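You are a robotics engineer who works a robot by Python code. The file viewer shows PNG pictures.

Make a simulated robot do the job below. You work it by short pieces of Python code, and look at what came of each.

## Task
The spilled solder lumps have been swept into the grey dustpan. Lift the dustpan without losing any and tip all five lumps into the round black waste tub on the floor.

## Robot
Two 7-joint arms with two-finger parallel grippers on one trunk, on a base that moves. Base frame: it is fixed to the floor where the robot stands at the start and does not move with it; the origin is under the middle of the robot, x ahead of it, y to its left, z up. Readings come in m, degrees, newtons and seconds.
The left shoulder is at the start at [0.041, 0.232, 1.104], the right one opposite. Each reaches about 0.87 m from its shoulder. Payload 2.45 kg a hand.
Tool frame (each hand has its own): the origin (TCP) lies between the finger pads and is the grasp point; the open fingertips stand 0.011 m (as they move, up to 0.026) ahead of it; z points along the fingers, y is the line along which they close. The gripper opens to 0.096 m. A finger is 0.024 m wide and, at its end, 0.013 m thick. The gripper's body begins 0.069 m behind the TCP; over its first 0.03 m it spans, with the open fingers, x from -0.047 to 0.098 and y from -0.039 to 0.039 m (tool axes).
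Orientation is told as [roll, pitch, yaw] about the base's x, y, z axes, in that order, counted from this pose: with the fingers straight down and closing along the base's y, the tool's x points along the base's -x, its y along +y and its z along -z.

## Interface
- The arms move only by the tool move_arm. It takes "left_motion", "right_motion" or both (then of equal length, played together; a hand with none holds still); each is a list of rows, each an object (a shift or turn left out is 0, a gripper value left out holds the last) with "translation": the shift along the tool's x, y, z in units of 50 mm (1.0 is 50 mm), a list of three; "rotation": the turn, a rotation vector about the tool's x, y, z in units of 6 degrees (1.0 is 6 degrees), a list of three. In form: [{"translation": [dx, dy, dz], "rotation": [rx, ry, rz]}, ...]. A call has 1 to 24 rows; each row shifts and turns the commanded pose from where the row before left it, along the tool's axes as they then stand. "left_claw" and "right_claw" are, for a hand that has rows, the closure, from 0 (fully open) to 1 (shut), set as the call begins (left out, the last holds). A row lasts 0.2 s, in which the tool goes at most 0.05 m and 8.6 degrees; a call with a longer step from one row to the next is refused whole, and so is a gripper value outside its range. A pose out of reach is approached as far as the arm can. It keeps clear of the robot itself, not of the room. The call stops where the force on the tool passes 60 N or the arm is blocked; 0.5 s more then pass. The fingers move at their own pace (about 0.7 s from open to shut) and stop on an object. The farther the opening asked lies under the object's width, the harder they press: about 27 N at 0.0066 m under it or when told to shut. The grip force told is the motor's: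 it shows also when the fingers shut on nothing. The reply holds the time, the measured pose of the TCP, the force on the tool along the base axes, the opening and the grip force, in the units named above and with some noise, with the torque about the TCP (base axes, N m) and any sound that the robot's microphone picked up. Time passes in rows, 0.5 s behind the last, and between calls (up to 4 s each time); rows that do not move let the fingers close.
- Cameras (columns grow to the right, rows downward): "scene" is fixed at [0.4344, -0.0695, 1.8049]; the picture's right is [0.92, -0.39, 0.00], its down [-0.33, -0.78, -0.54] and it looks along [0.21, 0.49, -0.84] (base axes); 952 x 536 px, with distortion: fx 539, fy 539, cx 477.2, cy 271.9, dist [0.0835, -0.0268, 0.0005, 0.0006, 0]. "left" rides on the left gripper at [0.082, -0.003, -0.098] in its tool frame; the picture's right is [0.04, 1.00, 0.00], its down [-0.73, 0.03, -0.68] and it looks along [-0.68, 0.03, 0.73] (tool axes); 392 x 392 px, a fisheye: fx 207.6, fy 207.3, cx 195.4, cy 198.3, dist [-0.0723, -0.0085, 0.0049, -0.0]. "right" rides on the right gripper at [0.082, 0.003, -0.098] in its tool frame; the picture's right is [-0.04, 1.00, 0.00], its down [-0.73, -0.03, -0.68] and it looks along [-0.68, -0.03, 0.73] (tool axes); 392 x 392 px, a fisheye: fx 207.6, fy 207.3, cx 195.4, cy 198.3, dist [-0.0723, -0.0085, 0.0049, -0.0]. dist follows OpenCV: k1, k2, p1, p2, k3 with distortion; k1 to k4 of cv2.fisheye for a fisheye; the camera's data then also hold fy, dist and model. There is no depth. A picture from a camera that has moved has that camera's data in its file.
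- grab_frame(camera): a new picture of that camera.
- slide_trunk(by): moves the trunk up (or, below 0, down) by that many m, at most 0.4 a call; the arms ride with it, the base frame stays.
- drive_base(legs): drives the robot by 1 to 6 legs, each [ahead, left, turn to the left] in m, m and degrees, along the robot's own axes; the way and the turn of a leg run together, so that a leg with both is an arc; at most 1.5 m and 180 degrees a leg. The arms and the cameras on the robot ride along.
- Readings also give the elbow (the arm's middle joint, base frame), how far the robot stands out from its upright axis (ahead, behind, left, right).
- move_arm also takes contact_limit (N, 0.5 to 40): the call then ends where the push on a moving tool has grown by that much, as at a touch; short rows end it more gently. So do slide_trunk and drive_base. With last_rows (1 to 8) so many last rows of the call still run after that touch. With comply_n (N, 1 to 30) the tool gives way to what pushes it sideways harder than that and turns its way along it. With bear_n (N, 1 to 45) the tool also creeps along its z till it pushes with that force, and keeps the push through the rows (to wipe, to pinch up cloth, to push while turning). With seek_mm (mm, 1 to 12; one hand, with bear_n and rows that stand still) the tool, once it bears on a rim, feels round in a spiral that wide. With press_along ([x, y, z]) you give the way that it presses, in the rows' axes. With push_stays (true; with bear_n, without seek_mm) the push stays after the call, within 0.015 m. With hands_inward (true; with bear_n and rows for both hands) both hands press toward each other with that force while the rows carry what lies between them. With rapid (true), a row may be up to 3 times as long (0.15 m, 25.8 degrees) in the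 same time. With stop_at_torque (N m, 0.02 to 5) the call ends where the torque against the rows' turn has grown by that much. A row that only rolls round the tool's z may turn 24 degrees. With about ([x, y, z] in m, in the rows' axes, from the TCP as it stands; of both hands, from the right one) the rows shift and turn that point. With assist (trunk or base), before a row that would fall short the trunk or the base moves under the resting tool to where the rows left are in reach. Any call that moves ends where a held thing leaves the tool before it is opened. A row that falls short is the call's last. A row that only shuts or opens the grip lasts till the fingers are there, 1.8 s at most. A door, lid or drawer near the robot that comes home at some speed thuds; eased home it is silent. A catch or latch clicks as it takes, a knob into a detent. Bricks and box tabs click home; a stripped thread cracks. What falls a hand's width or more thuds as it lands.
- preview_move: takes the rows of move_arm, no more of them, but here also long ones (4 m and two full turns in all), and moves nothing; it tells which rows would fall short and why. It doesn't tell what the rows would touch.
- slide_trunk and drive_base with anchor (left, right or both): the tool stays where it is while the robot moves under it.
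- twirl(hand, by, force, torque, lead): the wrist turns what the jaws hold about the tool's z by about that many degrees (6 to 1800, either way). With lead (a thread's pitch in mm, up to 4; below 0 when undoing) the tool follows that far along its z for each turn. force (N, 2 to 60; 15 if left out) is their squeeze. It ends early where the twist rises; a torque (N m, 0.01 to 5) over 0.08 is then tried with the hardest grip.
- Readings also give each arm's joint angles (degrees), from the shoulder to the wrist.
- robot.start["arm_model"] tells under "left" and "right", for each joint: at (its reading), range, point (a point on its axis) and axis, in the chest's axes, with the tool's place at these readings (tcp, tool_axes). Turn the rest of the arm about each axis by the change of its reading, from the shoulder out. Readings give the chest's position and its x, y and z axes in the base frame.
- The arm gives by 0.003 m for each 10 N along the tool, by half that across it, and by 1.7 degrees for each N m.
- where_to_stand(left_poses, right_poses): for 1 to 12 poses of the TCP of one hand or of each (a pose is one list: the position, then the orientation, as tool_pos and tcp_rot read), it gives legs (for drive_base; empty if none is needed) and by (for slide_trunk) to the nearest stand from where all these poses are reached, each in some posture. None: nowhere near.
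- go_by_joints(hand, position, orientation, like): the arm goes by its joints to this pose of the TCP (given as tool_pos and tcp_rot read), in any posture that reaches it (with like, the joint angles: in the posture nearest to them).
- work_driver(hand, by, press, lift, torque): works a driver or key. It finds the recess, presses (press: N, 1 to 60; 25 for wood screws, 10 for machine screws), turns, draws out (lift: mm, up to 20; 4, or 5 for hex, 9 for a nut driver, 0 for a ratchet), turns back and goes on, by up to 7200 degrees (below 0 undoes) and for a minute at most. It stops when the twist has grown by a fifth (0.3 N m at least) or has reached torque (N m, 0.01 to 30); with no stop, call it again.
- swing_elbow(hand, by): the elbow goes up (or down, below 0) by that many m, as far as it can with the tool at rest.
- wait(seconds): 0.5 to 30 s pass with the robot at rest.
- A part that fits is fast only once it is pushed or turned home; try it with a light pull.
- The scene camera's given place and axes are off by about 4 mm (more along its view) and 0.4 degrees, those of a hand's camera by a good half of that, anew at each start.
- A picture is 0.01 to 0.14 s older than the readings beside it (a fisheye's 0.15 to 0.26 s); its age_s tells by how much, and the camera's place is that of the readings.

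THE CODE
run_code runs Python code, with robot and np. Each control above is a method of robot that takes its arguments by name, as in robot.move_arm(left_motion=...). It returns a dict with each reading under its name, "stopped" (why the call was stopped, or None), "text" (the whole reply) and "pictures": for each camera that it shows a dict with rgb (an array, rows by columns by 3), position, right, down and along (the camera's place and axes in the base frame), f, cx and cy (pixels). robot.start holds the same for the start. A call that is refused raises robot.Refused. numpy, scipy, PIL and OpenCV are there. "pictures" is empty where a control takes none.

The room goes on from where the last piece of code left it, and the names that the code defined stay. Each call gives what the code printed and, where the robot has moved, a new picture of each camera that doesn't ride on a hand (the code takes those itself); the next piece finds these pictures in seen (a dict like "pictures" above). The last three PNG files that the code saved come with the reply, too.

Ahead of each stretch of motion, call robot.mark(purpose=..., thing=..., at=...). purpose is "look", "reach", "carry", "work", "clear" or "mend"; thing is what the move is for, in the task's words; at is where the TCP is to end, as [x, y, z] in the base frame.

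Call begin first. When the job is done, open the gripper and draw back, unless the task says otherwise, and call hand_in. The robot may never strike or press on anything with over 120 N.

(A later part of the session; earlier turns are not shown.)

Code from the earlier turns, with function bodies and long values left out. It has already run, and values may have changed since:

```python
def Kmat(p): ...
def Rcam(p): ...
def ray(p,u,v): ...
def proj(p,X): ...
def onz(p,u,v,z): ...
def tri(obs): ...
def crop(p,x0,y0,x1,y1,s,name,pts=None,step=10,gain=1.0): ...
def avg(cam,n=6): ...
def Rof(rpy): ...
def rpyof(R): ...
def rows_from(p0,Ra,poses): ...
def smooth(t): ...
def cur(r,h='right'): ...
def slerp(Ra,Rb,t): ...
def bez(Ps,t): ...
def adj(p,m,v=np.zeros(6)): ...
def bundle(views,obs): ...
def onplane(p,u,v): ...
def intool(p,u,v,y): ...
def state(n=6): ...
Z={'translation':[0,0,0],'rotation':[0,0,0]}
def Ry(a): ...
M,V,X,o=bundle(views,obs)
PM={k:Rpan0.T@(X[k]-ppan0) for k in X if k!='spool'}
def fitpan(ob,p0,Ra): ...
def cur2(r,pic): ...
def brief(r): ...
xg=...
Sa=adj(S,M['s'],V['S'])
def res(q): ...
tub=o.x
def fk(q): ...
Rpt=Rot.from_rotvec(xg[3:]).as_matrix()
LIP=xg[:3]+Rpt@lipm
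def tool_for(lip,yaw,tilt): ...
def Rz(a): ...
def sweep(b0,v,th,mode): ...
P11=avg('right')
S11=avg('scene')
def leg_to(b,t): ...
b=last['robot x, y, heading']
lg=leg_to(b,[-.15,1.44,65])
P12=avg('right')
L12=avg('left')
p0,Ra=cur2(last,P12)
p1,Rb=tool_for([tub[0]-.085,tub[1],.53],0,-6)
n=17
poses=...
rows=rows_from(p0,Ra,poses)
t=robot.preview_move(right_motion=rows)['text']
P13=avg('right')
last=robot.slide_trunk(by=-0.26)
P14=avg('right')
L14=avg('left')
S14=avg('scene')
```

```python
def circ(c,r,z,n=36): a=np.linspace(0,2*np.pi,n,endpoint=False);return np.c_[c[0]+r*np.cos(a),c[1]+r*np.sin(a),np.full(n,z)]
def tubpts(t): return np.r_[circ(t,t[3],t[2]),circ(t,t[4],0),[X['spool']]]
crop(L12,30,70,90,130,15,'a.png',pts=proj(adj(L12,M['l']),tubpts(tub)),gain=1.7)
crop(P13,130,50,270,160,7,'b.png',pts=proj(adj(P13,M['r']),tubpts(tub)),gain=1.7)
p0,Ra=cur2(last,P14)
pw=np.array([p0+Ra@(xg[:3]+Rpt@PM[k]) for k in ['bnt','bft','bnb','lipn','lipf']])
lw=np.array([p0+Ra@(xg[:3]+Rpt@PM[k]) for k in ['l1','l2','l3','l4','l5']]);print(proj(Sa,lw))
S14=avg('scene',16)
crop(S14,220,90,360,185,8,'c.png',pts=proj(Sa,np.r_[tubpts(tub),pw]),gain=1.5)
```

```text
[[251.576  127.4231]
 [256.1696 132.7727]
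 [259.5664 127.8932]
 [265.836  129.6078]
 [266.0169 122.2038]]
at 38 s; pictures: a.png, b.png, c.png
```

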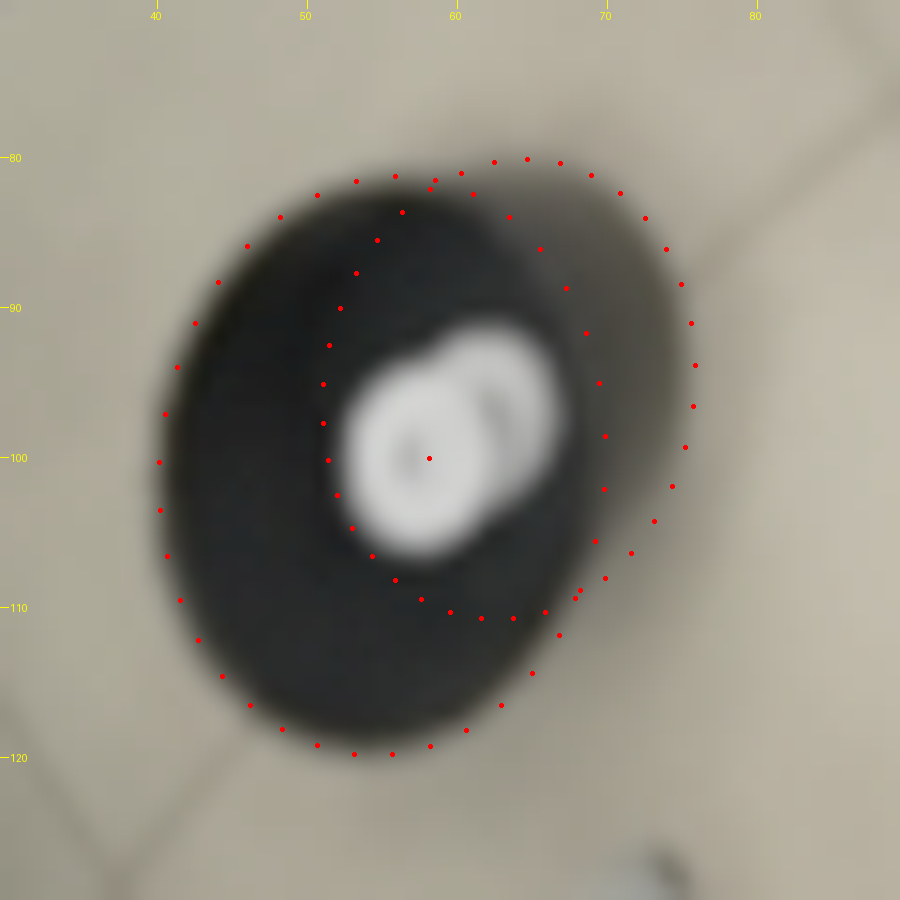

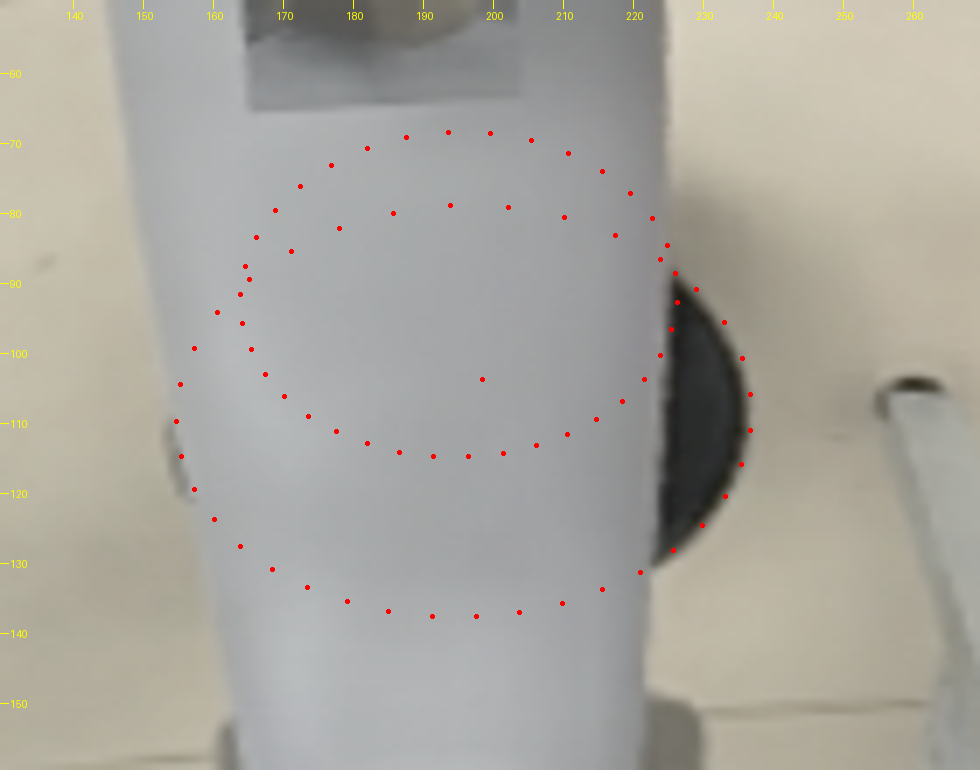

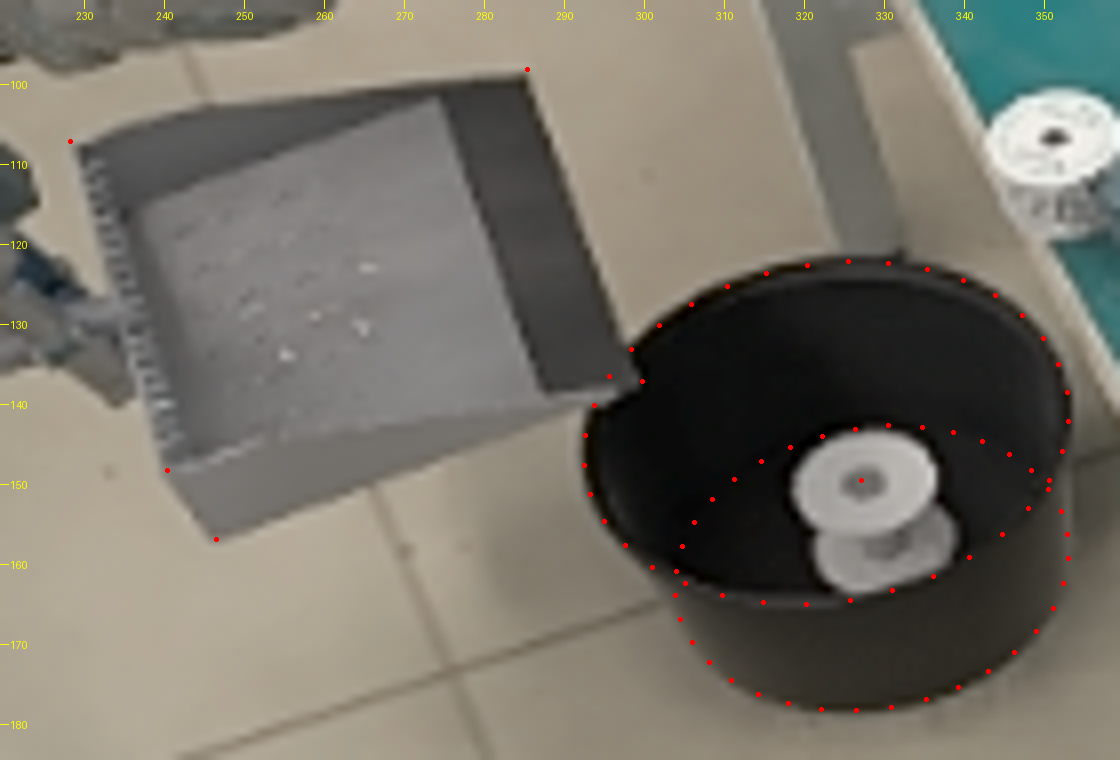

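```python
p0,Ra=cur2(last,P14);lip0=p0+Ra@LIP;print(lip0)
lipT=np.array([tub[0]-.074,1.783,.119])
n=10
posesA=[tool_for(lip0+(lipT-lip0)*smooth((i+1)/n),0,-6+12*smooth((i+1)/n)**2) for i in range(n)]
tl=[8,10.5,13,15.5,18,20.5,23,25.5,28,30.5,33,35.5,38,40.5,43,45.5,48,50,51]
posesB=[tool_for(lipT,0,t) for t in tl]
print(robot.preview_move(right_motion=rows_from(p0,Ra,posesA+posesB[1::2]+[tool_for(lipT,0,60),tool_for(lipT,0,70)]))['text'])
rows=rows_from(p0,Ra,posesA);assert 'every row' in robot.preview_move(right_motion=rows)['text']
robot.mark(purpose='carry',thing='grey dustpan',at=posesA[-1][0].tolist())
last=robot.move_arm(right_motion=rows);brief(last)
P15=avg('right');crop(P15,0,0,392,392,3,'a.png',step=20)
p0,Ra=cur2(last,P15);print('lip',p0+Ra@LIP,'pan',rpyof(Ra@Rpt))
L15=avg('left');crop(L15,0,60,100,160,9,'b.png',step=20,gain=1.5)
S15=avg('scene',16);crop(S15,230,100,370,195,8,'c.png',gain=1.5)
```

```text
[0.4348 1.7848 0.274 ]
every row is in reach
clock: 40.0
right_tool_pos: [0.2116, 1.7842, 0.1759]
right_tcp_rot: [0.4, -10.3, -0.4]
right_force: [0.4, 0.1, -2.0]
right_ft_torque: [-0.02, 0.24, -0.03]
right_finger_gap: 0.0212
right_gripper_force: 26.8
right_joint angles: [72.0, 29.1, -98.6, 76.7, -142.5, 59.5, -41.9]
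right_elbow: [0.3189, 1.5913, 0.5915]
right joints allow a turn about the tool's z of: [240.0, -150.0]
trunk travel left (down, up): [-0.012, 0.554]
robot x, y, heading: [-0.1523, 1.442, 66.0]
stands out: [0.545, 0.308, 0.62, 0.447]
chest position: [-0.1067, 1.5484, 0.8437]
lip [0.4413 1.7812 0.1155] pan [-0.014   6.2712  0.0723]
at 40 s; pictures: scene, a.png, b.png, c.png
```

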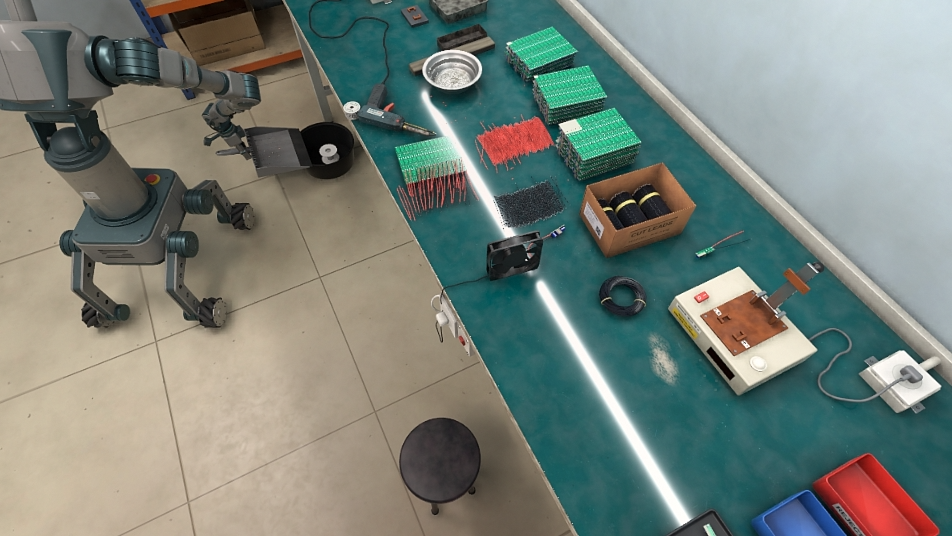

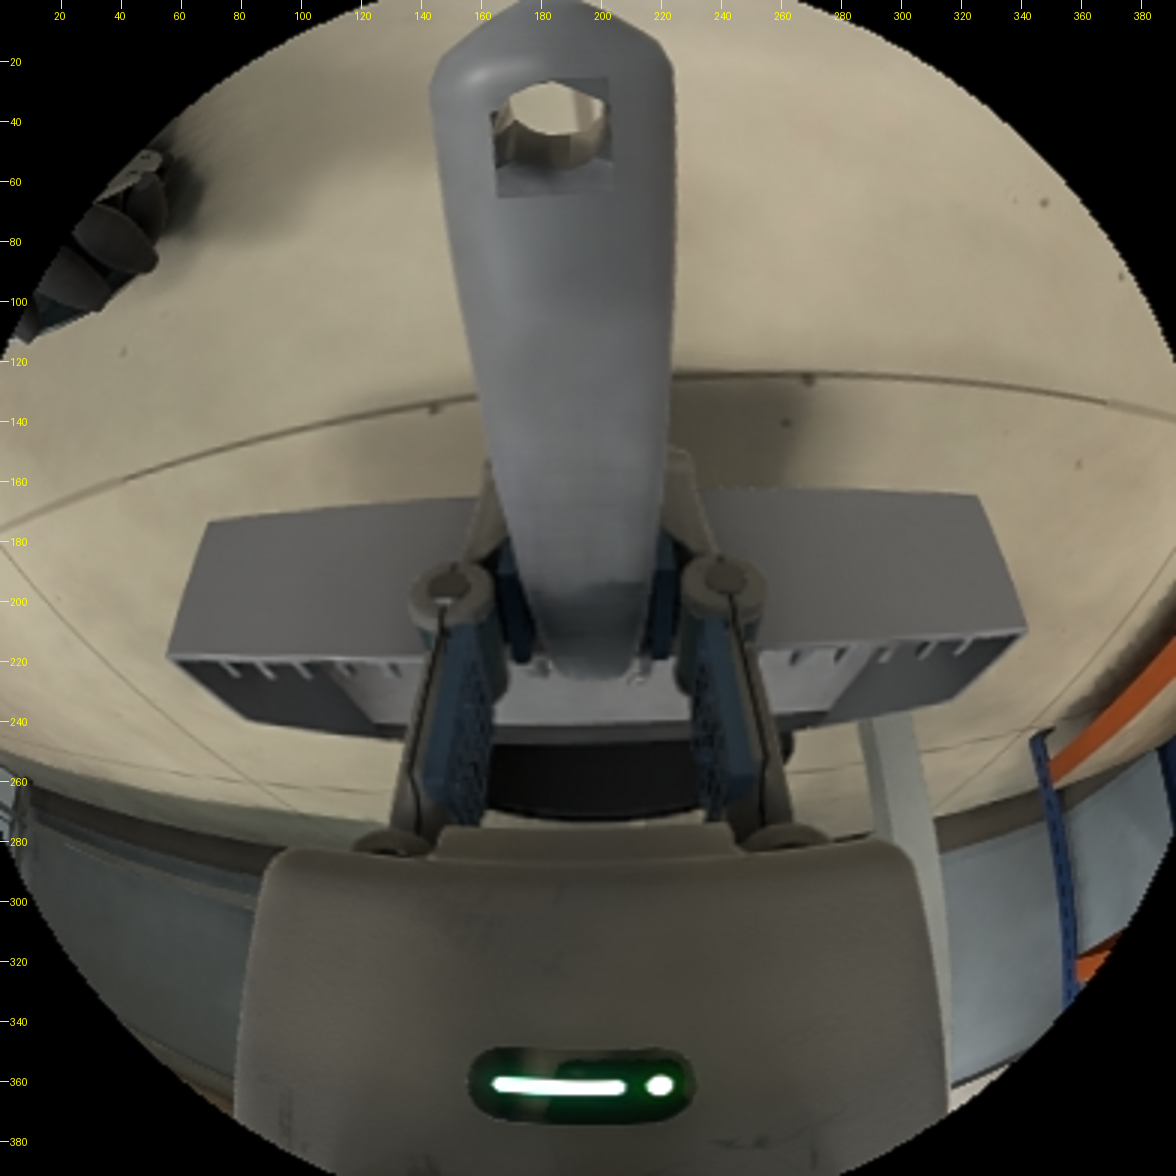

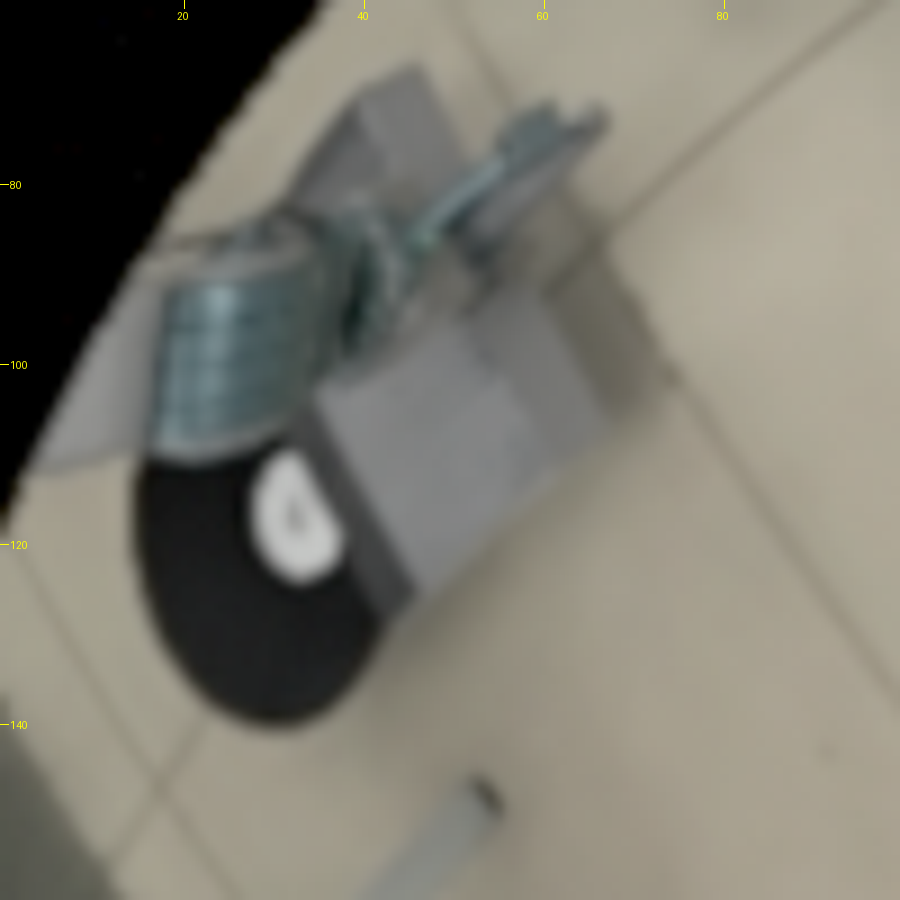

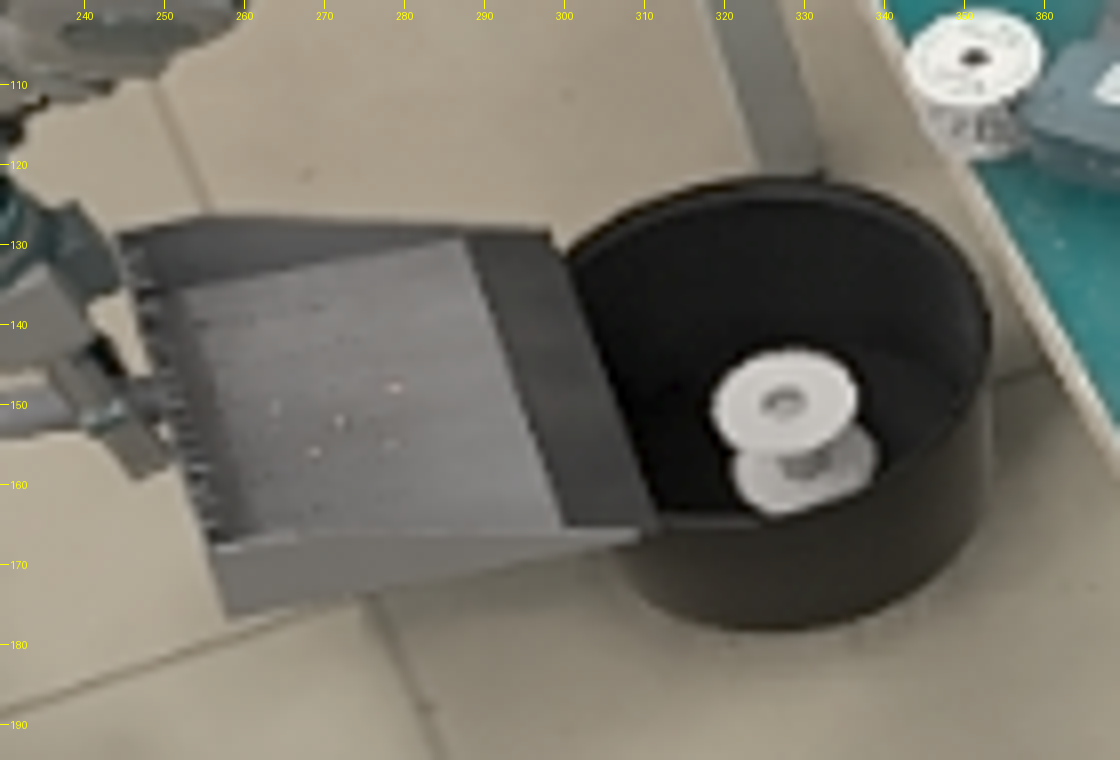

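```python
p0,Ra=cur2(last,P15);lip0=p0+Ra@LIP
lipT=np.array([.447,1.782,.1165])
poses=[tool_for(lip0+(lipT-lip0)*min(1,(i+1)/3),0,t) for i,t in enumerate(tl)]
rows=rows_from(p0,Ra,poses)+[Z,Z]
robot.mark(purpose='work',thing='solder lumps into the round black waste tub',at=poses[-1][0].tolist())
last=robot.move_arm(right_motion=rows);brief(last)
P16=avg('right',10);crop(P16,0,0,392,392,3,'a.png',step=20,gain=1.3)
p0,Ra=cur2(last,P16);print('lip',p0+Ra@LIP,'pan',rpyof(Ra@Rpt))
L16=avg('left',10);crop(L16,0,60,100,160,9,'b.png',step=20,gain=1.5)
S16=avg('scene',16);crop(S16,230,80,370,195,8,'c.png',gain=1.5)
```

```text
clock: 44.6
right_tool_pos: [0.3267, 1.7866, 0.3207]
right_tcp_rot: [-0.1, 34.6, -0.7]
right_force: [0.2, -0.4, -3.5]
right_mean force: [0.11, -0.21, -2.58]
right_ft_torque: [-0.02, 0.12, -0.01]
right_finger_gap: 0.0212
right_gripper_force: 27.2
right_joint angles: [76.7, 51.7, -78.5, 71.9, -71.4, 64.3, -109.5]
right_elbow: [0.4071, 1.5198, 0.6747]
right joints allow a turn about the tool's z of: [300.0, -60.0]
trunk travel left (down, up): [-0.012, 0.554]
robot x, y, heading: [-0.1523, 1.442, 66.0]
stands out: [0.601, 0.308, 0.619, 0.553]
chest position: [-0.1051, 1.5479, 0.8438]
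heard: thud, thud, thud, thud
lip [0.446  1.7838 0.1166] pan [-0.1387 51.1736 -0.1787]
at 45 s; pictures: scene, a.png, b.png, c.png
```

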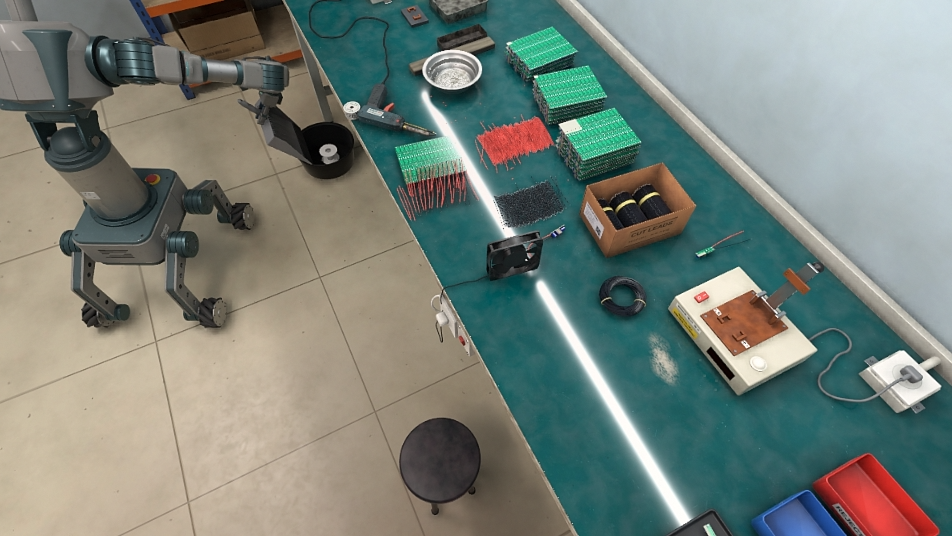

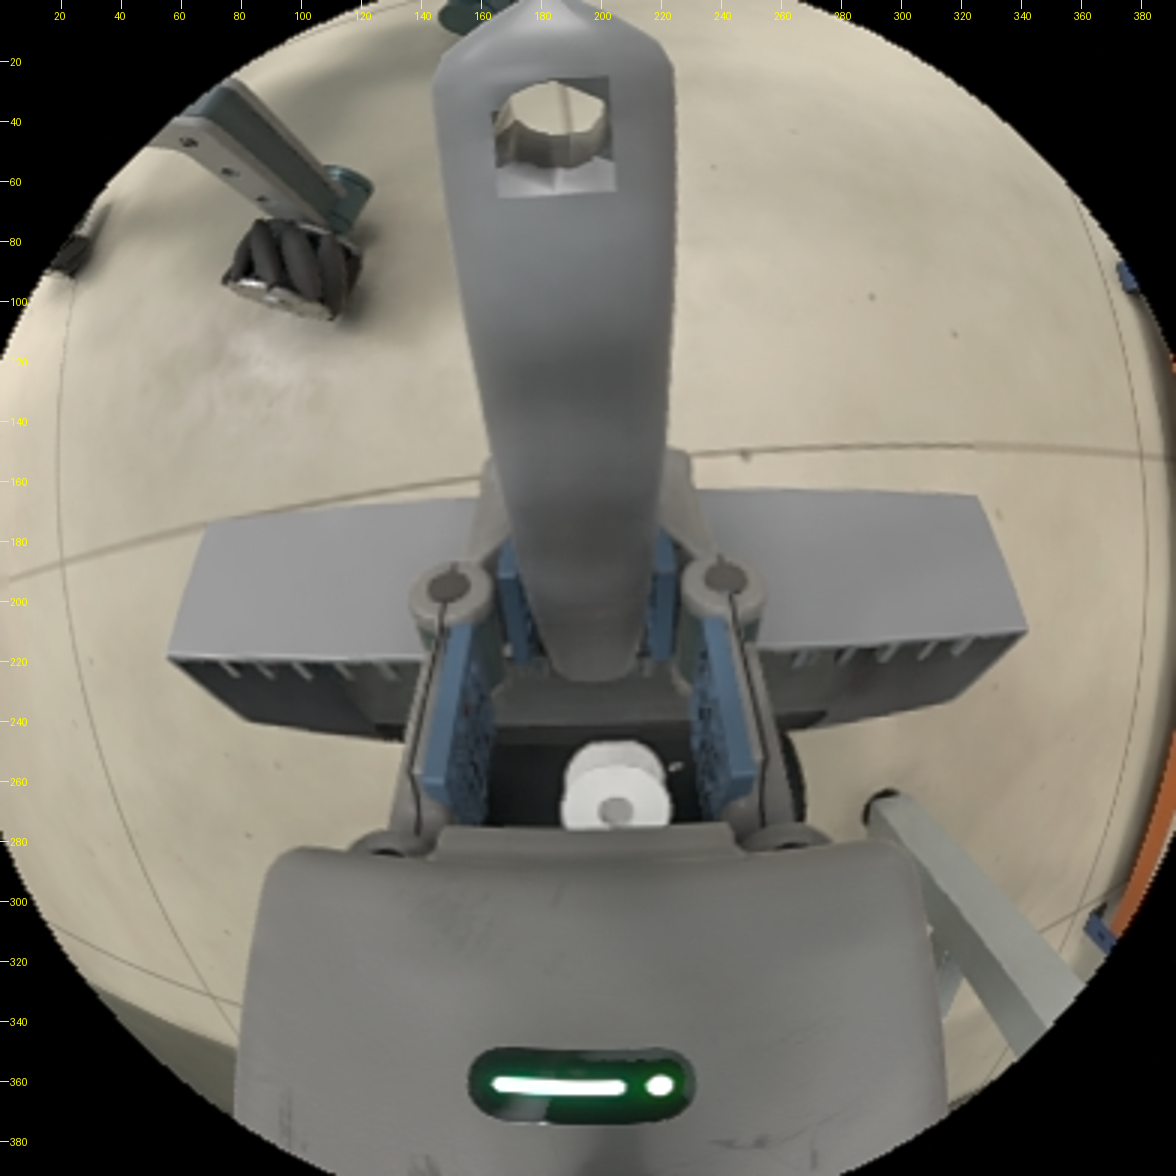

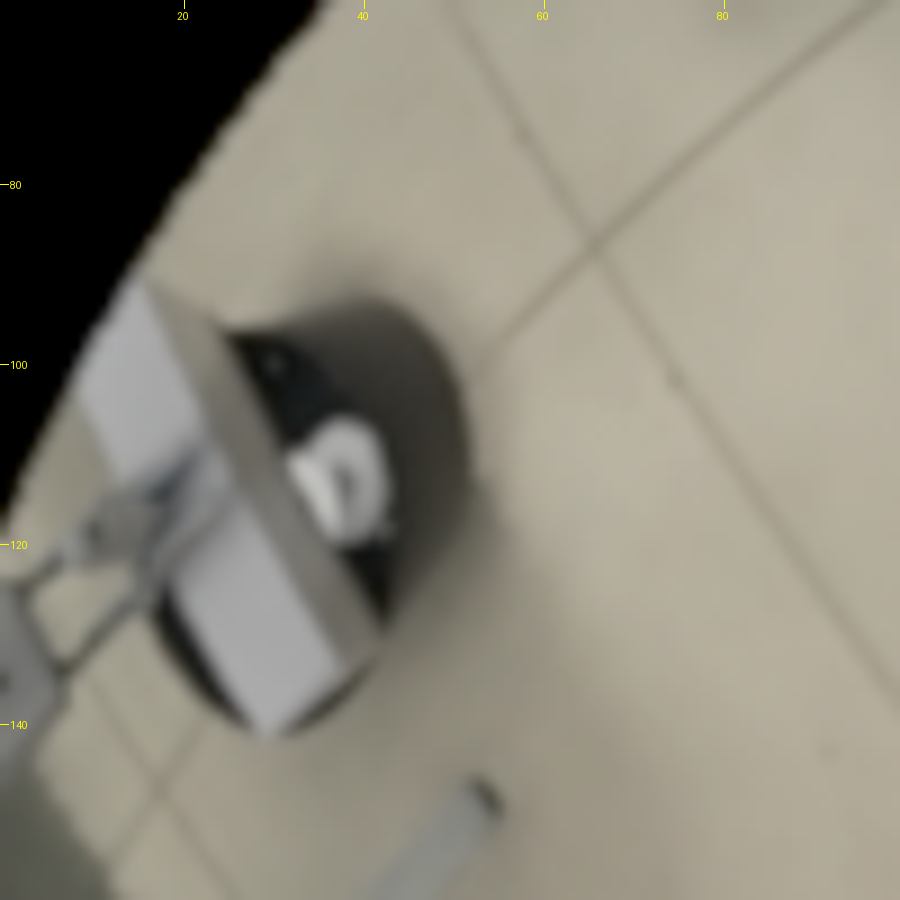

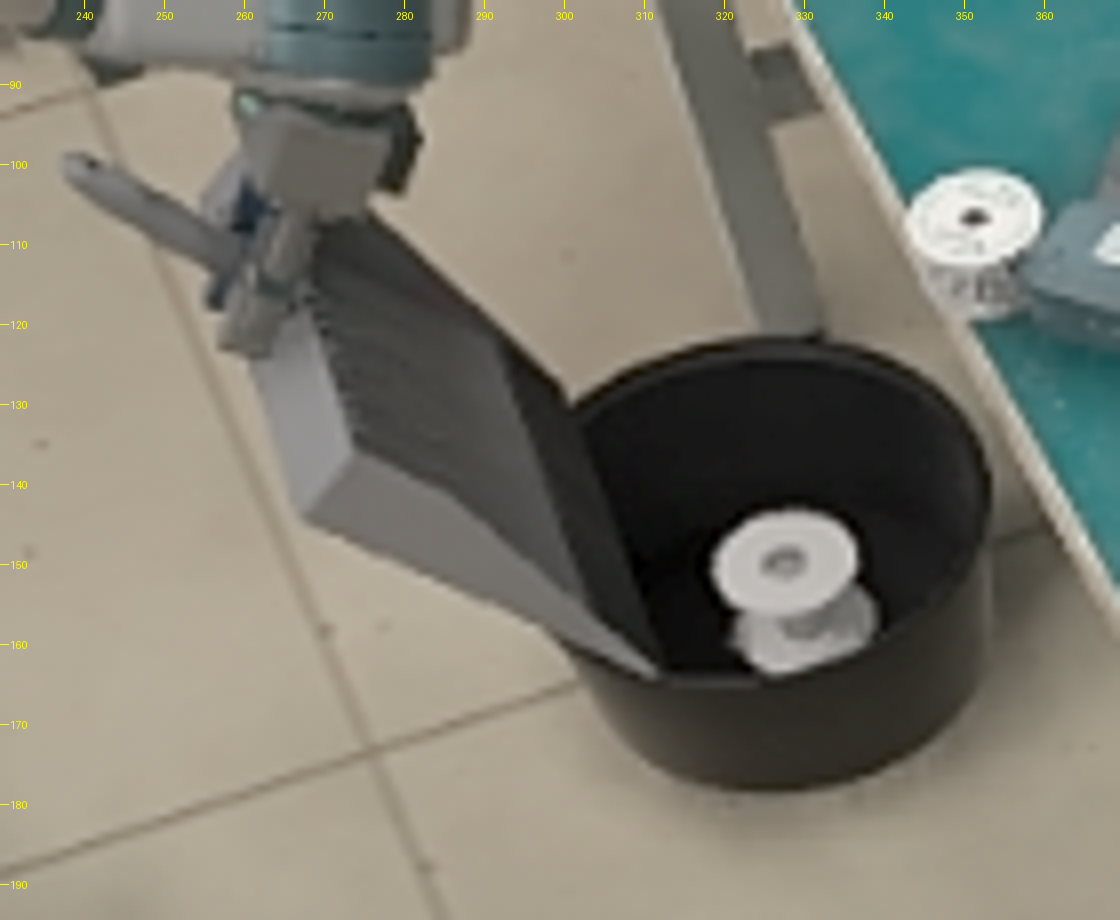

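```python
P16=avg('right',24);S16=avg('scene',24)
crop(P16,150,205,250,285,11,'a.png',gain=1.6)
crop(S16,260,100,360,185,11,'b.png',gain=2.0)
d=np.abs(S16['rgb'].astype(float)*np.median(S15['rgb'][180:230,290:370])/np.median(S16['rgb'][180:230,290:370])-S15['rgb']);D=dict(S16);D['rgb']=np.clip(d*8,0,255).astype(np.uint8)
crop(D,250,90,410,240,7,'c.png')
print(onz(adj(P16,M['r']),224,255,.006),onz(adj(L16,M['l']),42.5,118.3,.006),onz(adj(L16,M['l']),30.2,100,.006))
```

```text
[0.5153 1.8359 0.006 ] [0.517  1.8368 0.006 ] [0.5342 1.6827 0.006 ]
at 45 s; pictures: a.png, b.png, c.png
```

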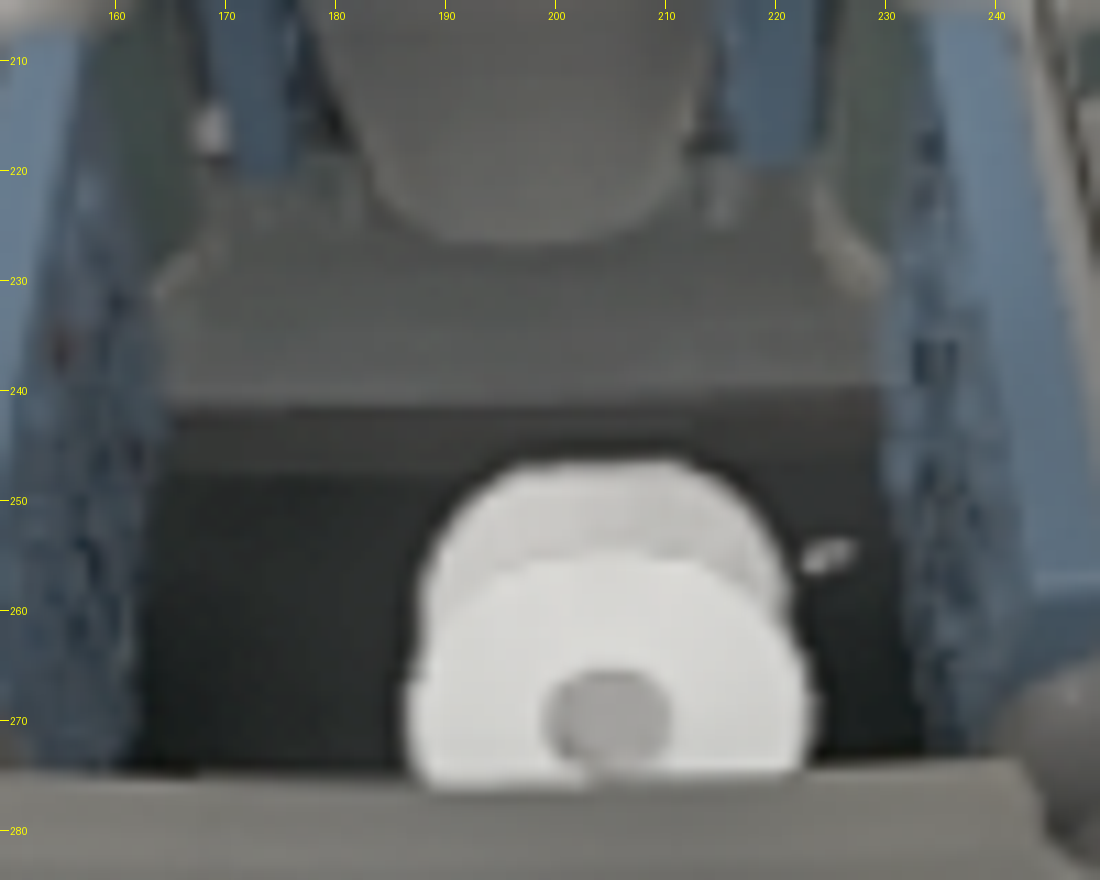

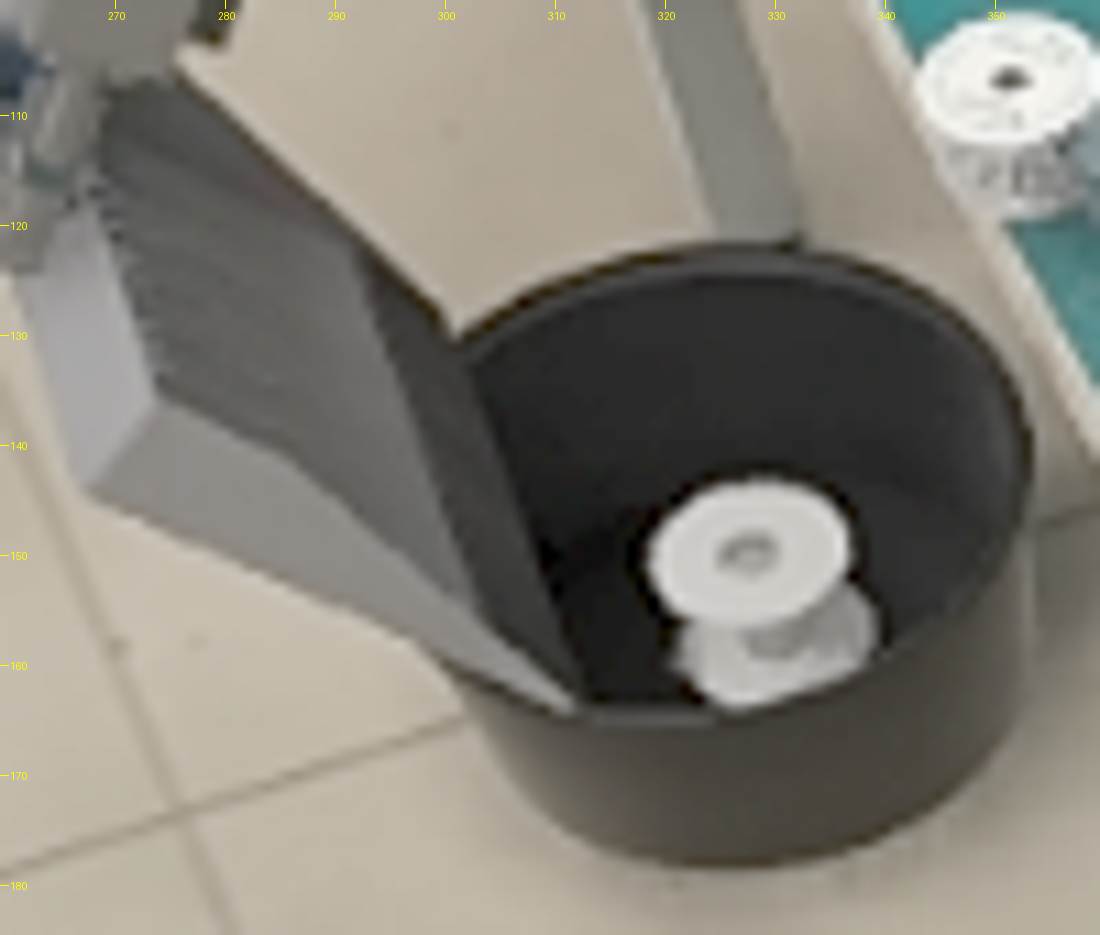

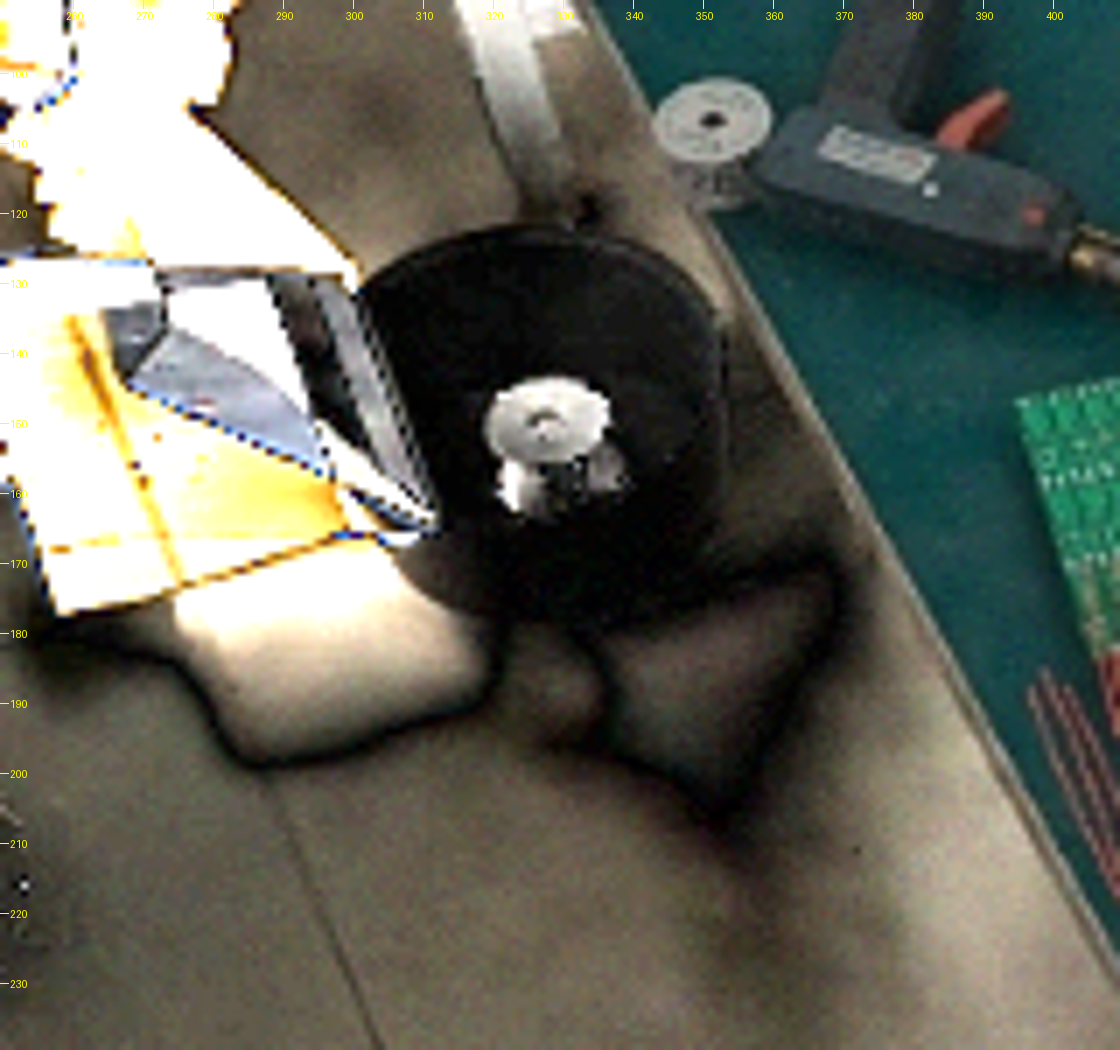

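```python
p0,Ra=cur2(last,P16)
p1,Rb=tool_for([.378,1.778,.17],0,50)
n=6
poses=[(bez([p0,p0+[-.02,0,.03],p1],smooth((i+1)/n)),slerp(Ra,Rb,smooth((i+1)/n))) for i in range(n)]
rows=rows_from(p0,Ra,poses);assert 'every row' in robot.preview_move(right_motion=rows)['text']
robot.mark(purpose='carry',thing='grey dustpan',at=p1.tolist())
last=robot.move_arm(right_motion=rows);brief(last)
P17=avg('right',20);crop(P17,150,220,250,285,11,'a.png',gain=1.4)
L17=avg('left',20);crop(L17,0,80,70,150,13,'b.png',step=20,gain=1.7)
crop(P17,0,0,392,392,3,'c.png',step=20,gain=1.3)
```

```text
clock: 47.0
right_tool_pos: [0.2531, 1.7792, 0.3714]
right_tcp_rot: [0.0, 33.2, -0.7]
right_force: [0.2, -0.7, -3.6]
right_ft_torque: [-0.02, 0.12, -0.01]
right_finger_gap: 0.0212
right_gripper_force: 27.1
right_joint angles: [79.8, 57.0, -82.2, 94.1, -78.8, 58.8, -90.0]
right_elbow: [0.4254, 1.4989, 0.6959]
right joints allow a turn about the tool's z of: [290.0, -80.0]
trunk travel left (down, up): [-0.012, 0.554]
robot x, y, heading: [-0.1523, 1.4419, 66.0]
stands out: [0.575, 0.308, 0.619, 0.575]
chest position: [-0.1058, 1.5466, 0.8447]
at 47 s; pictures: scene, a.png, b.png, c.png
```

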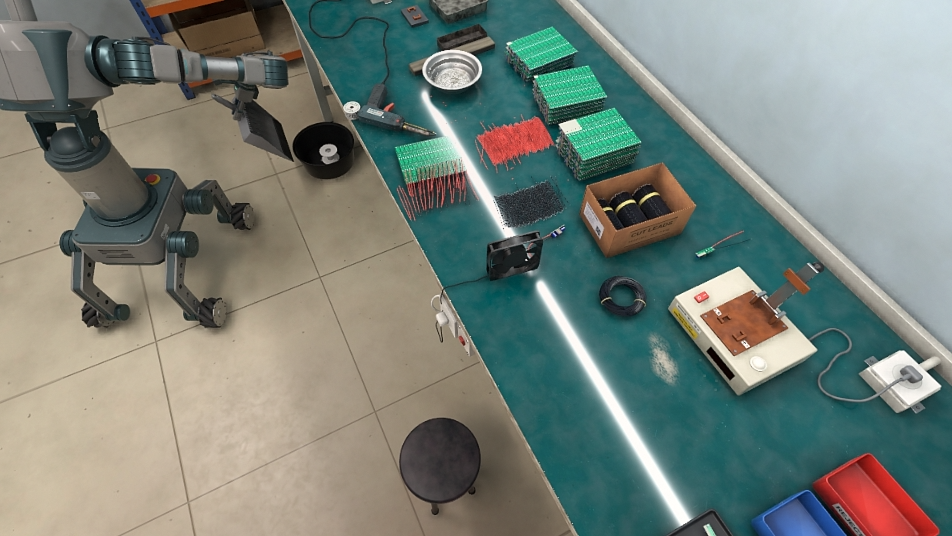

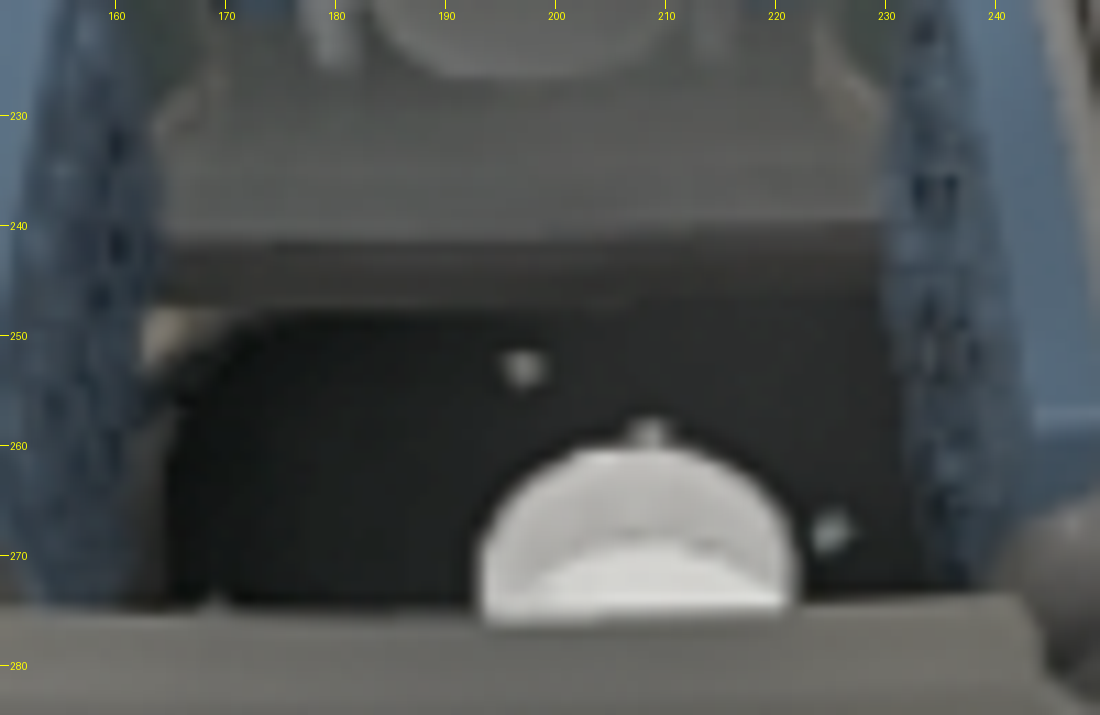

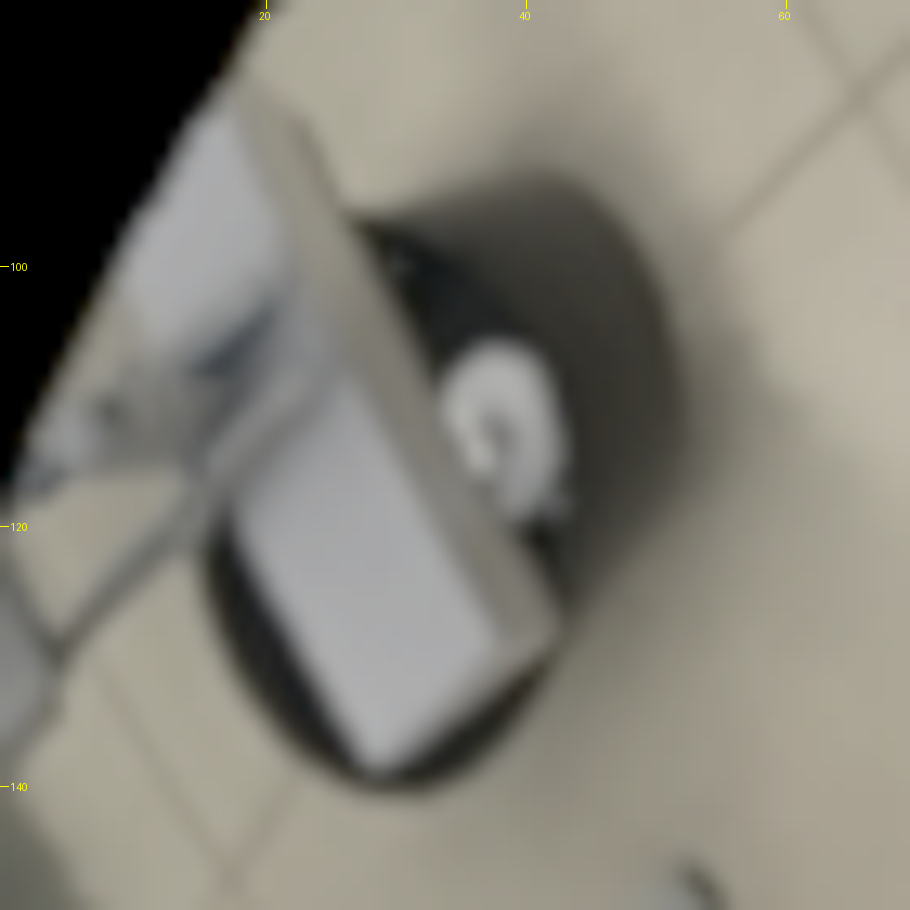

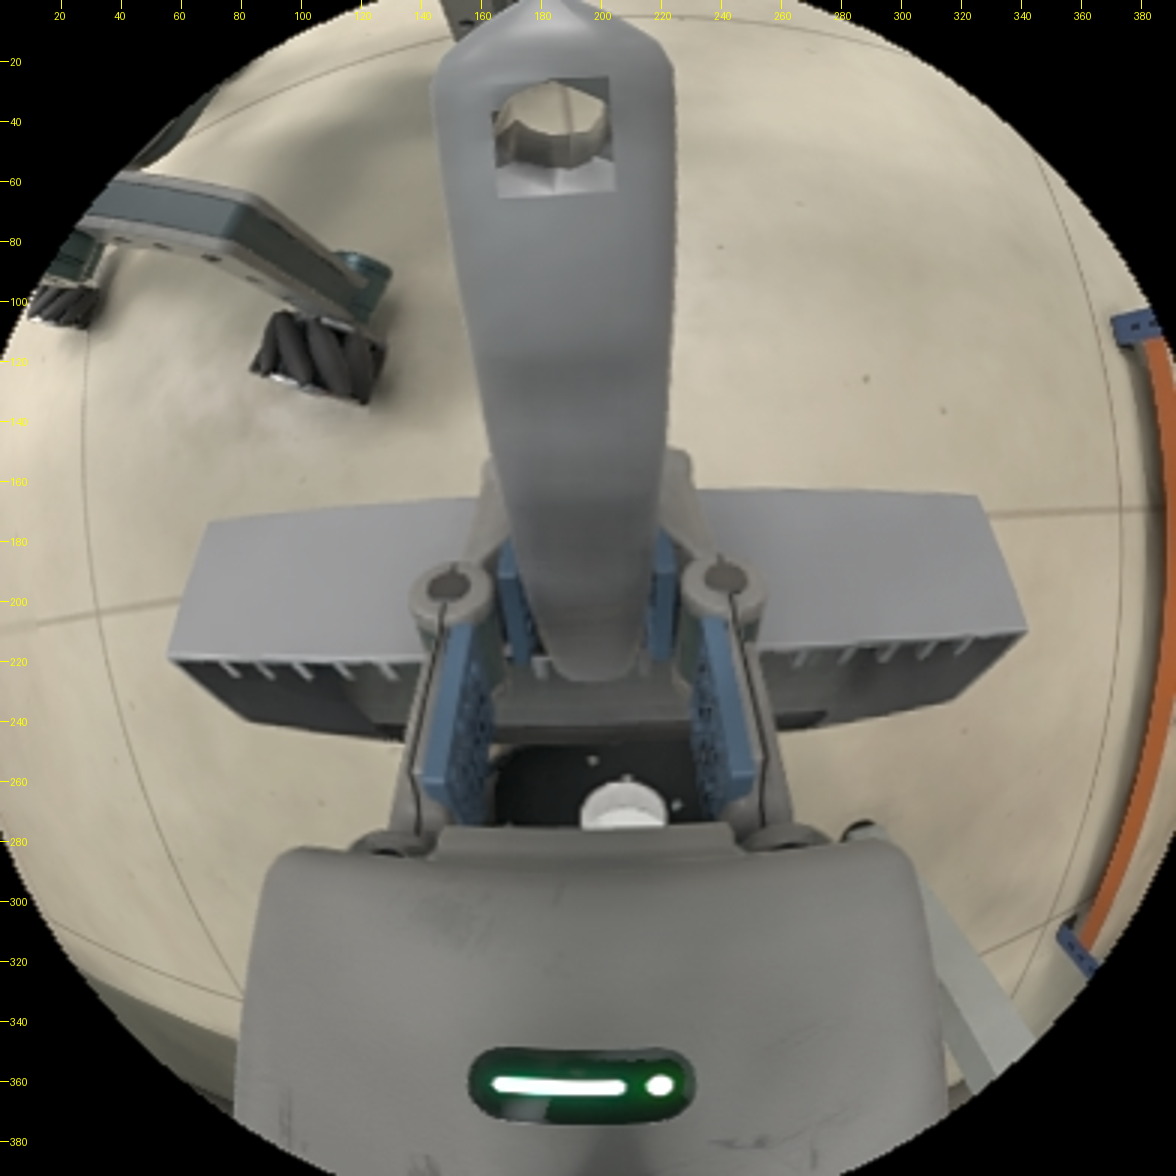

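```python
c=adj(P17,M['r']);print([onz(c,u,v,.006) for u,v in [(197,253),(208.5,259),(225,268),(169,274.5)]])
p0,Ra=cur2(last,P17)
def camat(p,R):
    q=dict(c);Q=R@Ra.T;q['position']=p+Q@(c['position']-p0);q['right'],q['down'],q['along']=(Q@Rcam(c)).T;return q
best=None
for t in np.arange(38,50,.5):
    p1=np.array([.247,1.78,.40]);Rb=tool_for([0,0,0],0,t)[1];q=camat(p1,Rb)
    a,b=onz(q,197,247,.006)[0],onz(q,197,275,.006)[0]
    if best is None or abs((a+b)/2-.575)<best[0]: best=(abs((a+b)/2-.575),t,a,b)
print(best);Rb=tool_for([0,0,0],0,best[1])[1]
n=4
poses=[(p0+(p1-p0)*smooth((i+1)/n),slerp(Ra,Rb,smooth((i+1)/n))) for i in range(n)]
rows=rows_from(p0,Ra,poses);assert 'every row' in robot.preview_move(right_motion=rows)['text']
robot.mark(purpose='carry',thing='grey dustpan',at=p1.tolist())
last=robot.move_arm(right_motion=rows);brief(last)
P18=avg('right',20);crop(P18,150,220,250,285,11,'a.png',gain=1.5)
L18=avg('left',20);crop(L18,0,80,70,150,13,'b.png',step=20,gain=1.7)
S18=avg('scene',20);crop(S18,230,80,370,195,8,'c.png',gain=1.7)
```

```text
[array([0.4648, 1.7647, 0.006 ]), array([0.4839, 1.7941, 0.006 ]), array([0.5147, 1.8381, 0.006 ]), array([0.5306, 1.6848, 0.006 ])]
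(np.float64(0.0019011086257083587), np.float64(42.0), np.float64(0.523817951474097), np.float64(0.6299842657773196))
clock: 48.3
right_tool_pos: [0.2462, 1.781, 0.401]
right_tcp_rot: [0.3, 25.6, -0.2]
right_force: [0.6, 0.5, -1.7]
right_ft_torque: [0.03, 0.11, 0.03]
right_finger_gap: 0.0212
right_gripper_force: 27.4
right_joint angles: [84.2, 59.1, -83.7, 104.2, -90.0, 60.5, -76.0]
right_elbow: [0.4315, 1.4996, 0.7122]
right joints allow a turn about the tool's z of: [250.0, -90.0]
trunk travel left (down, up): [-0.012, 0.554]
robot x, y, heading: [-0.1523, 1.442, 66.0]
stands out: [0.565, 0.308, 0.619, 0.583]
chest position: [-0.1058, 1.5466, 0.8447]
at 48 s; pictures: scene, a.png, b.png, c.png
```

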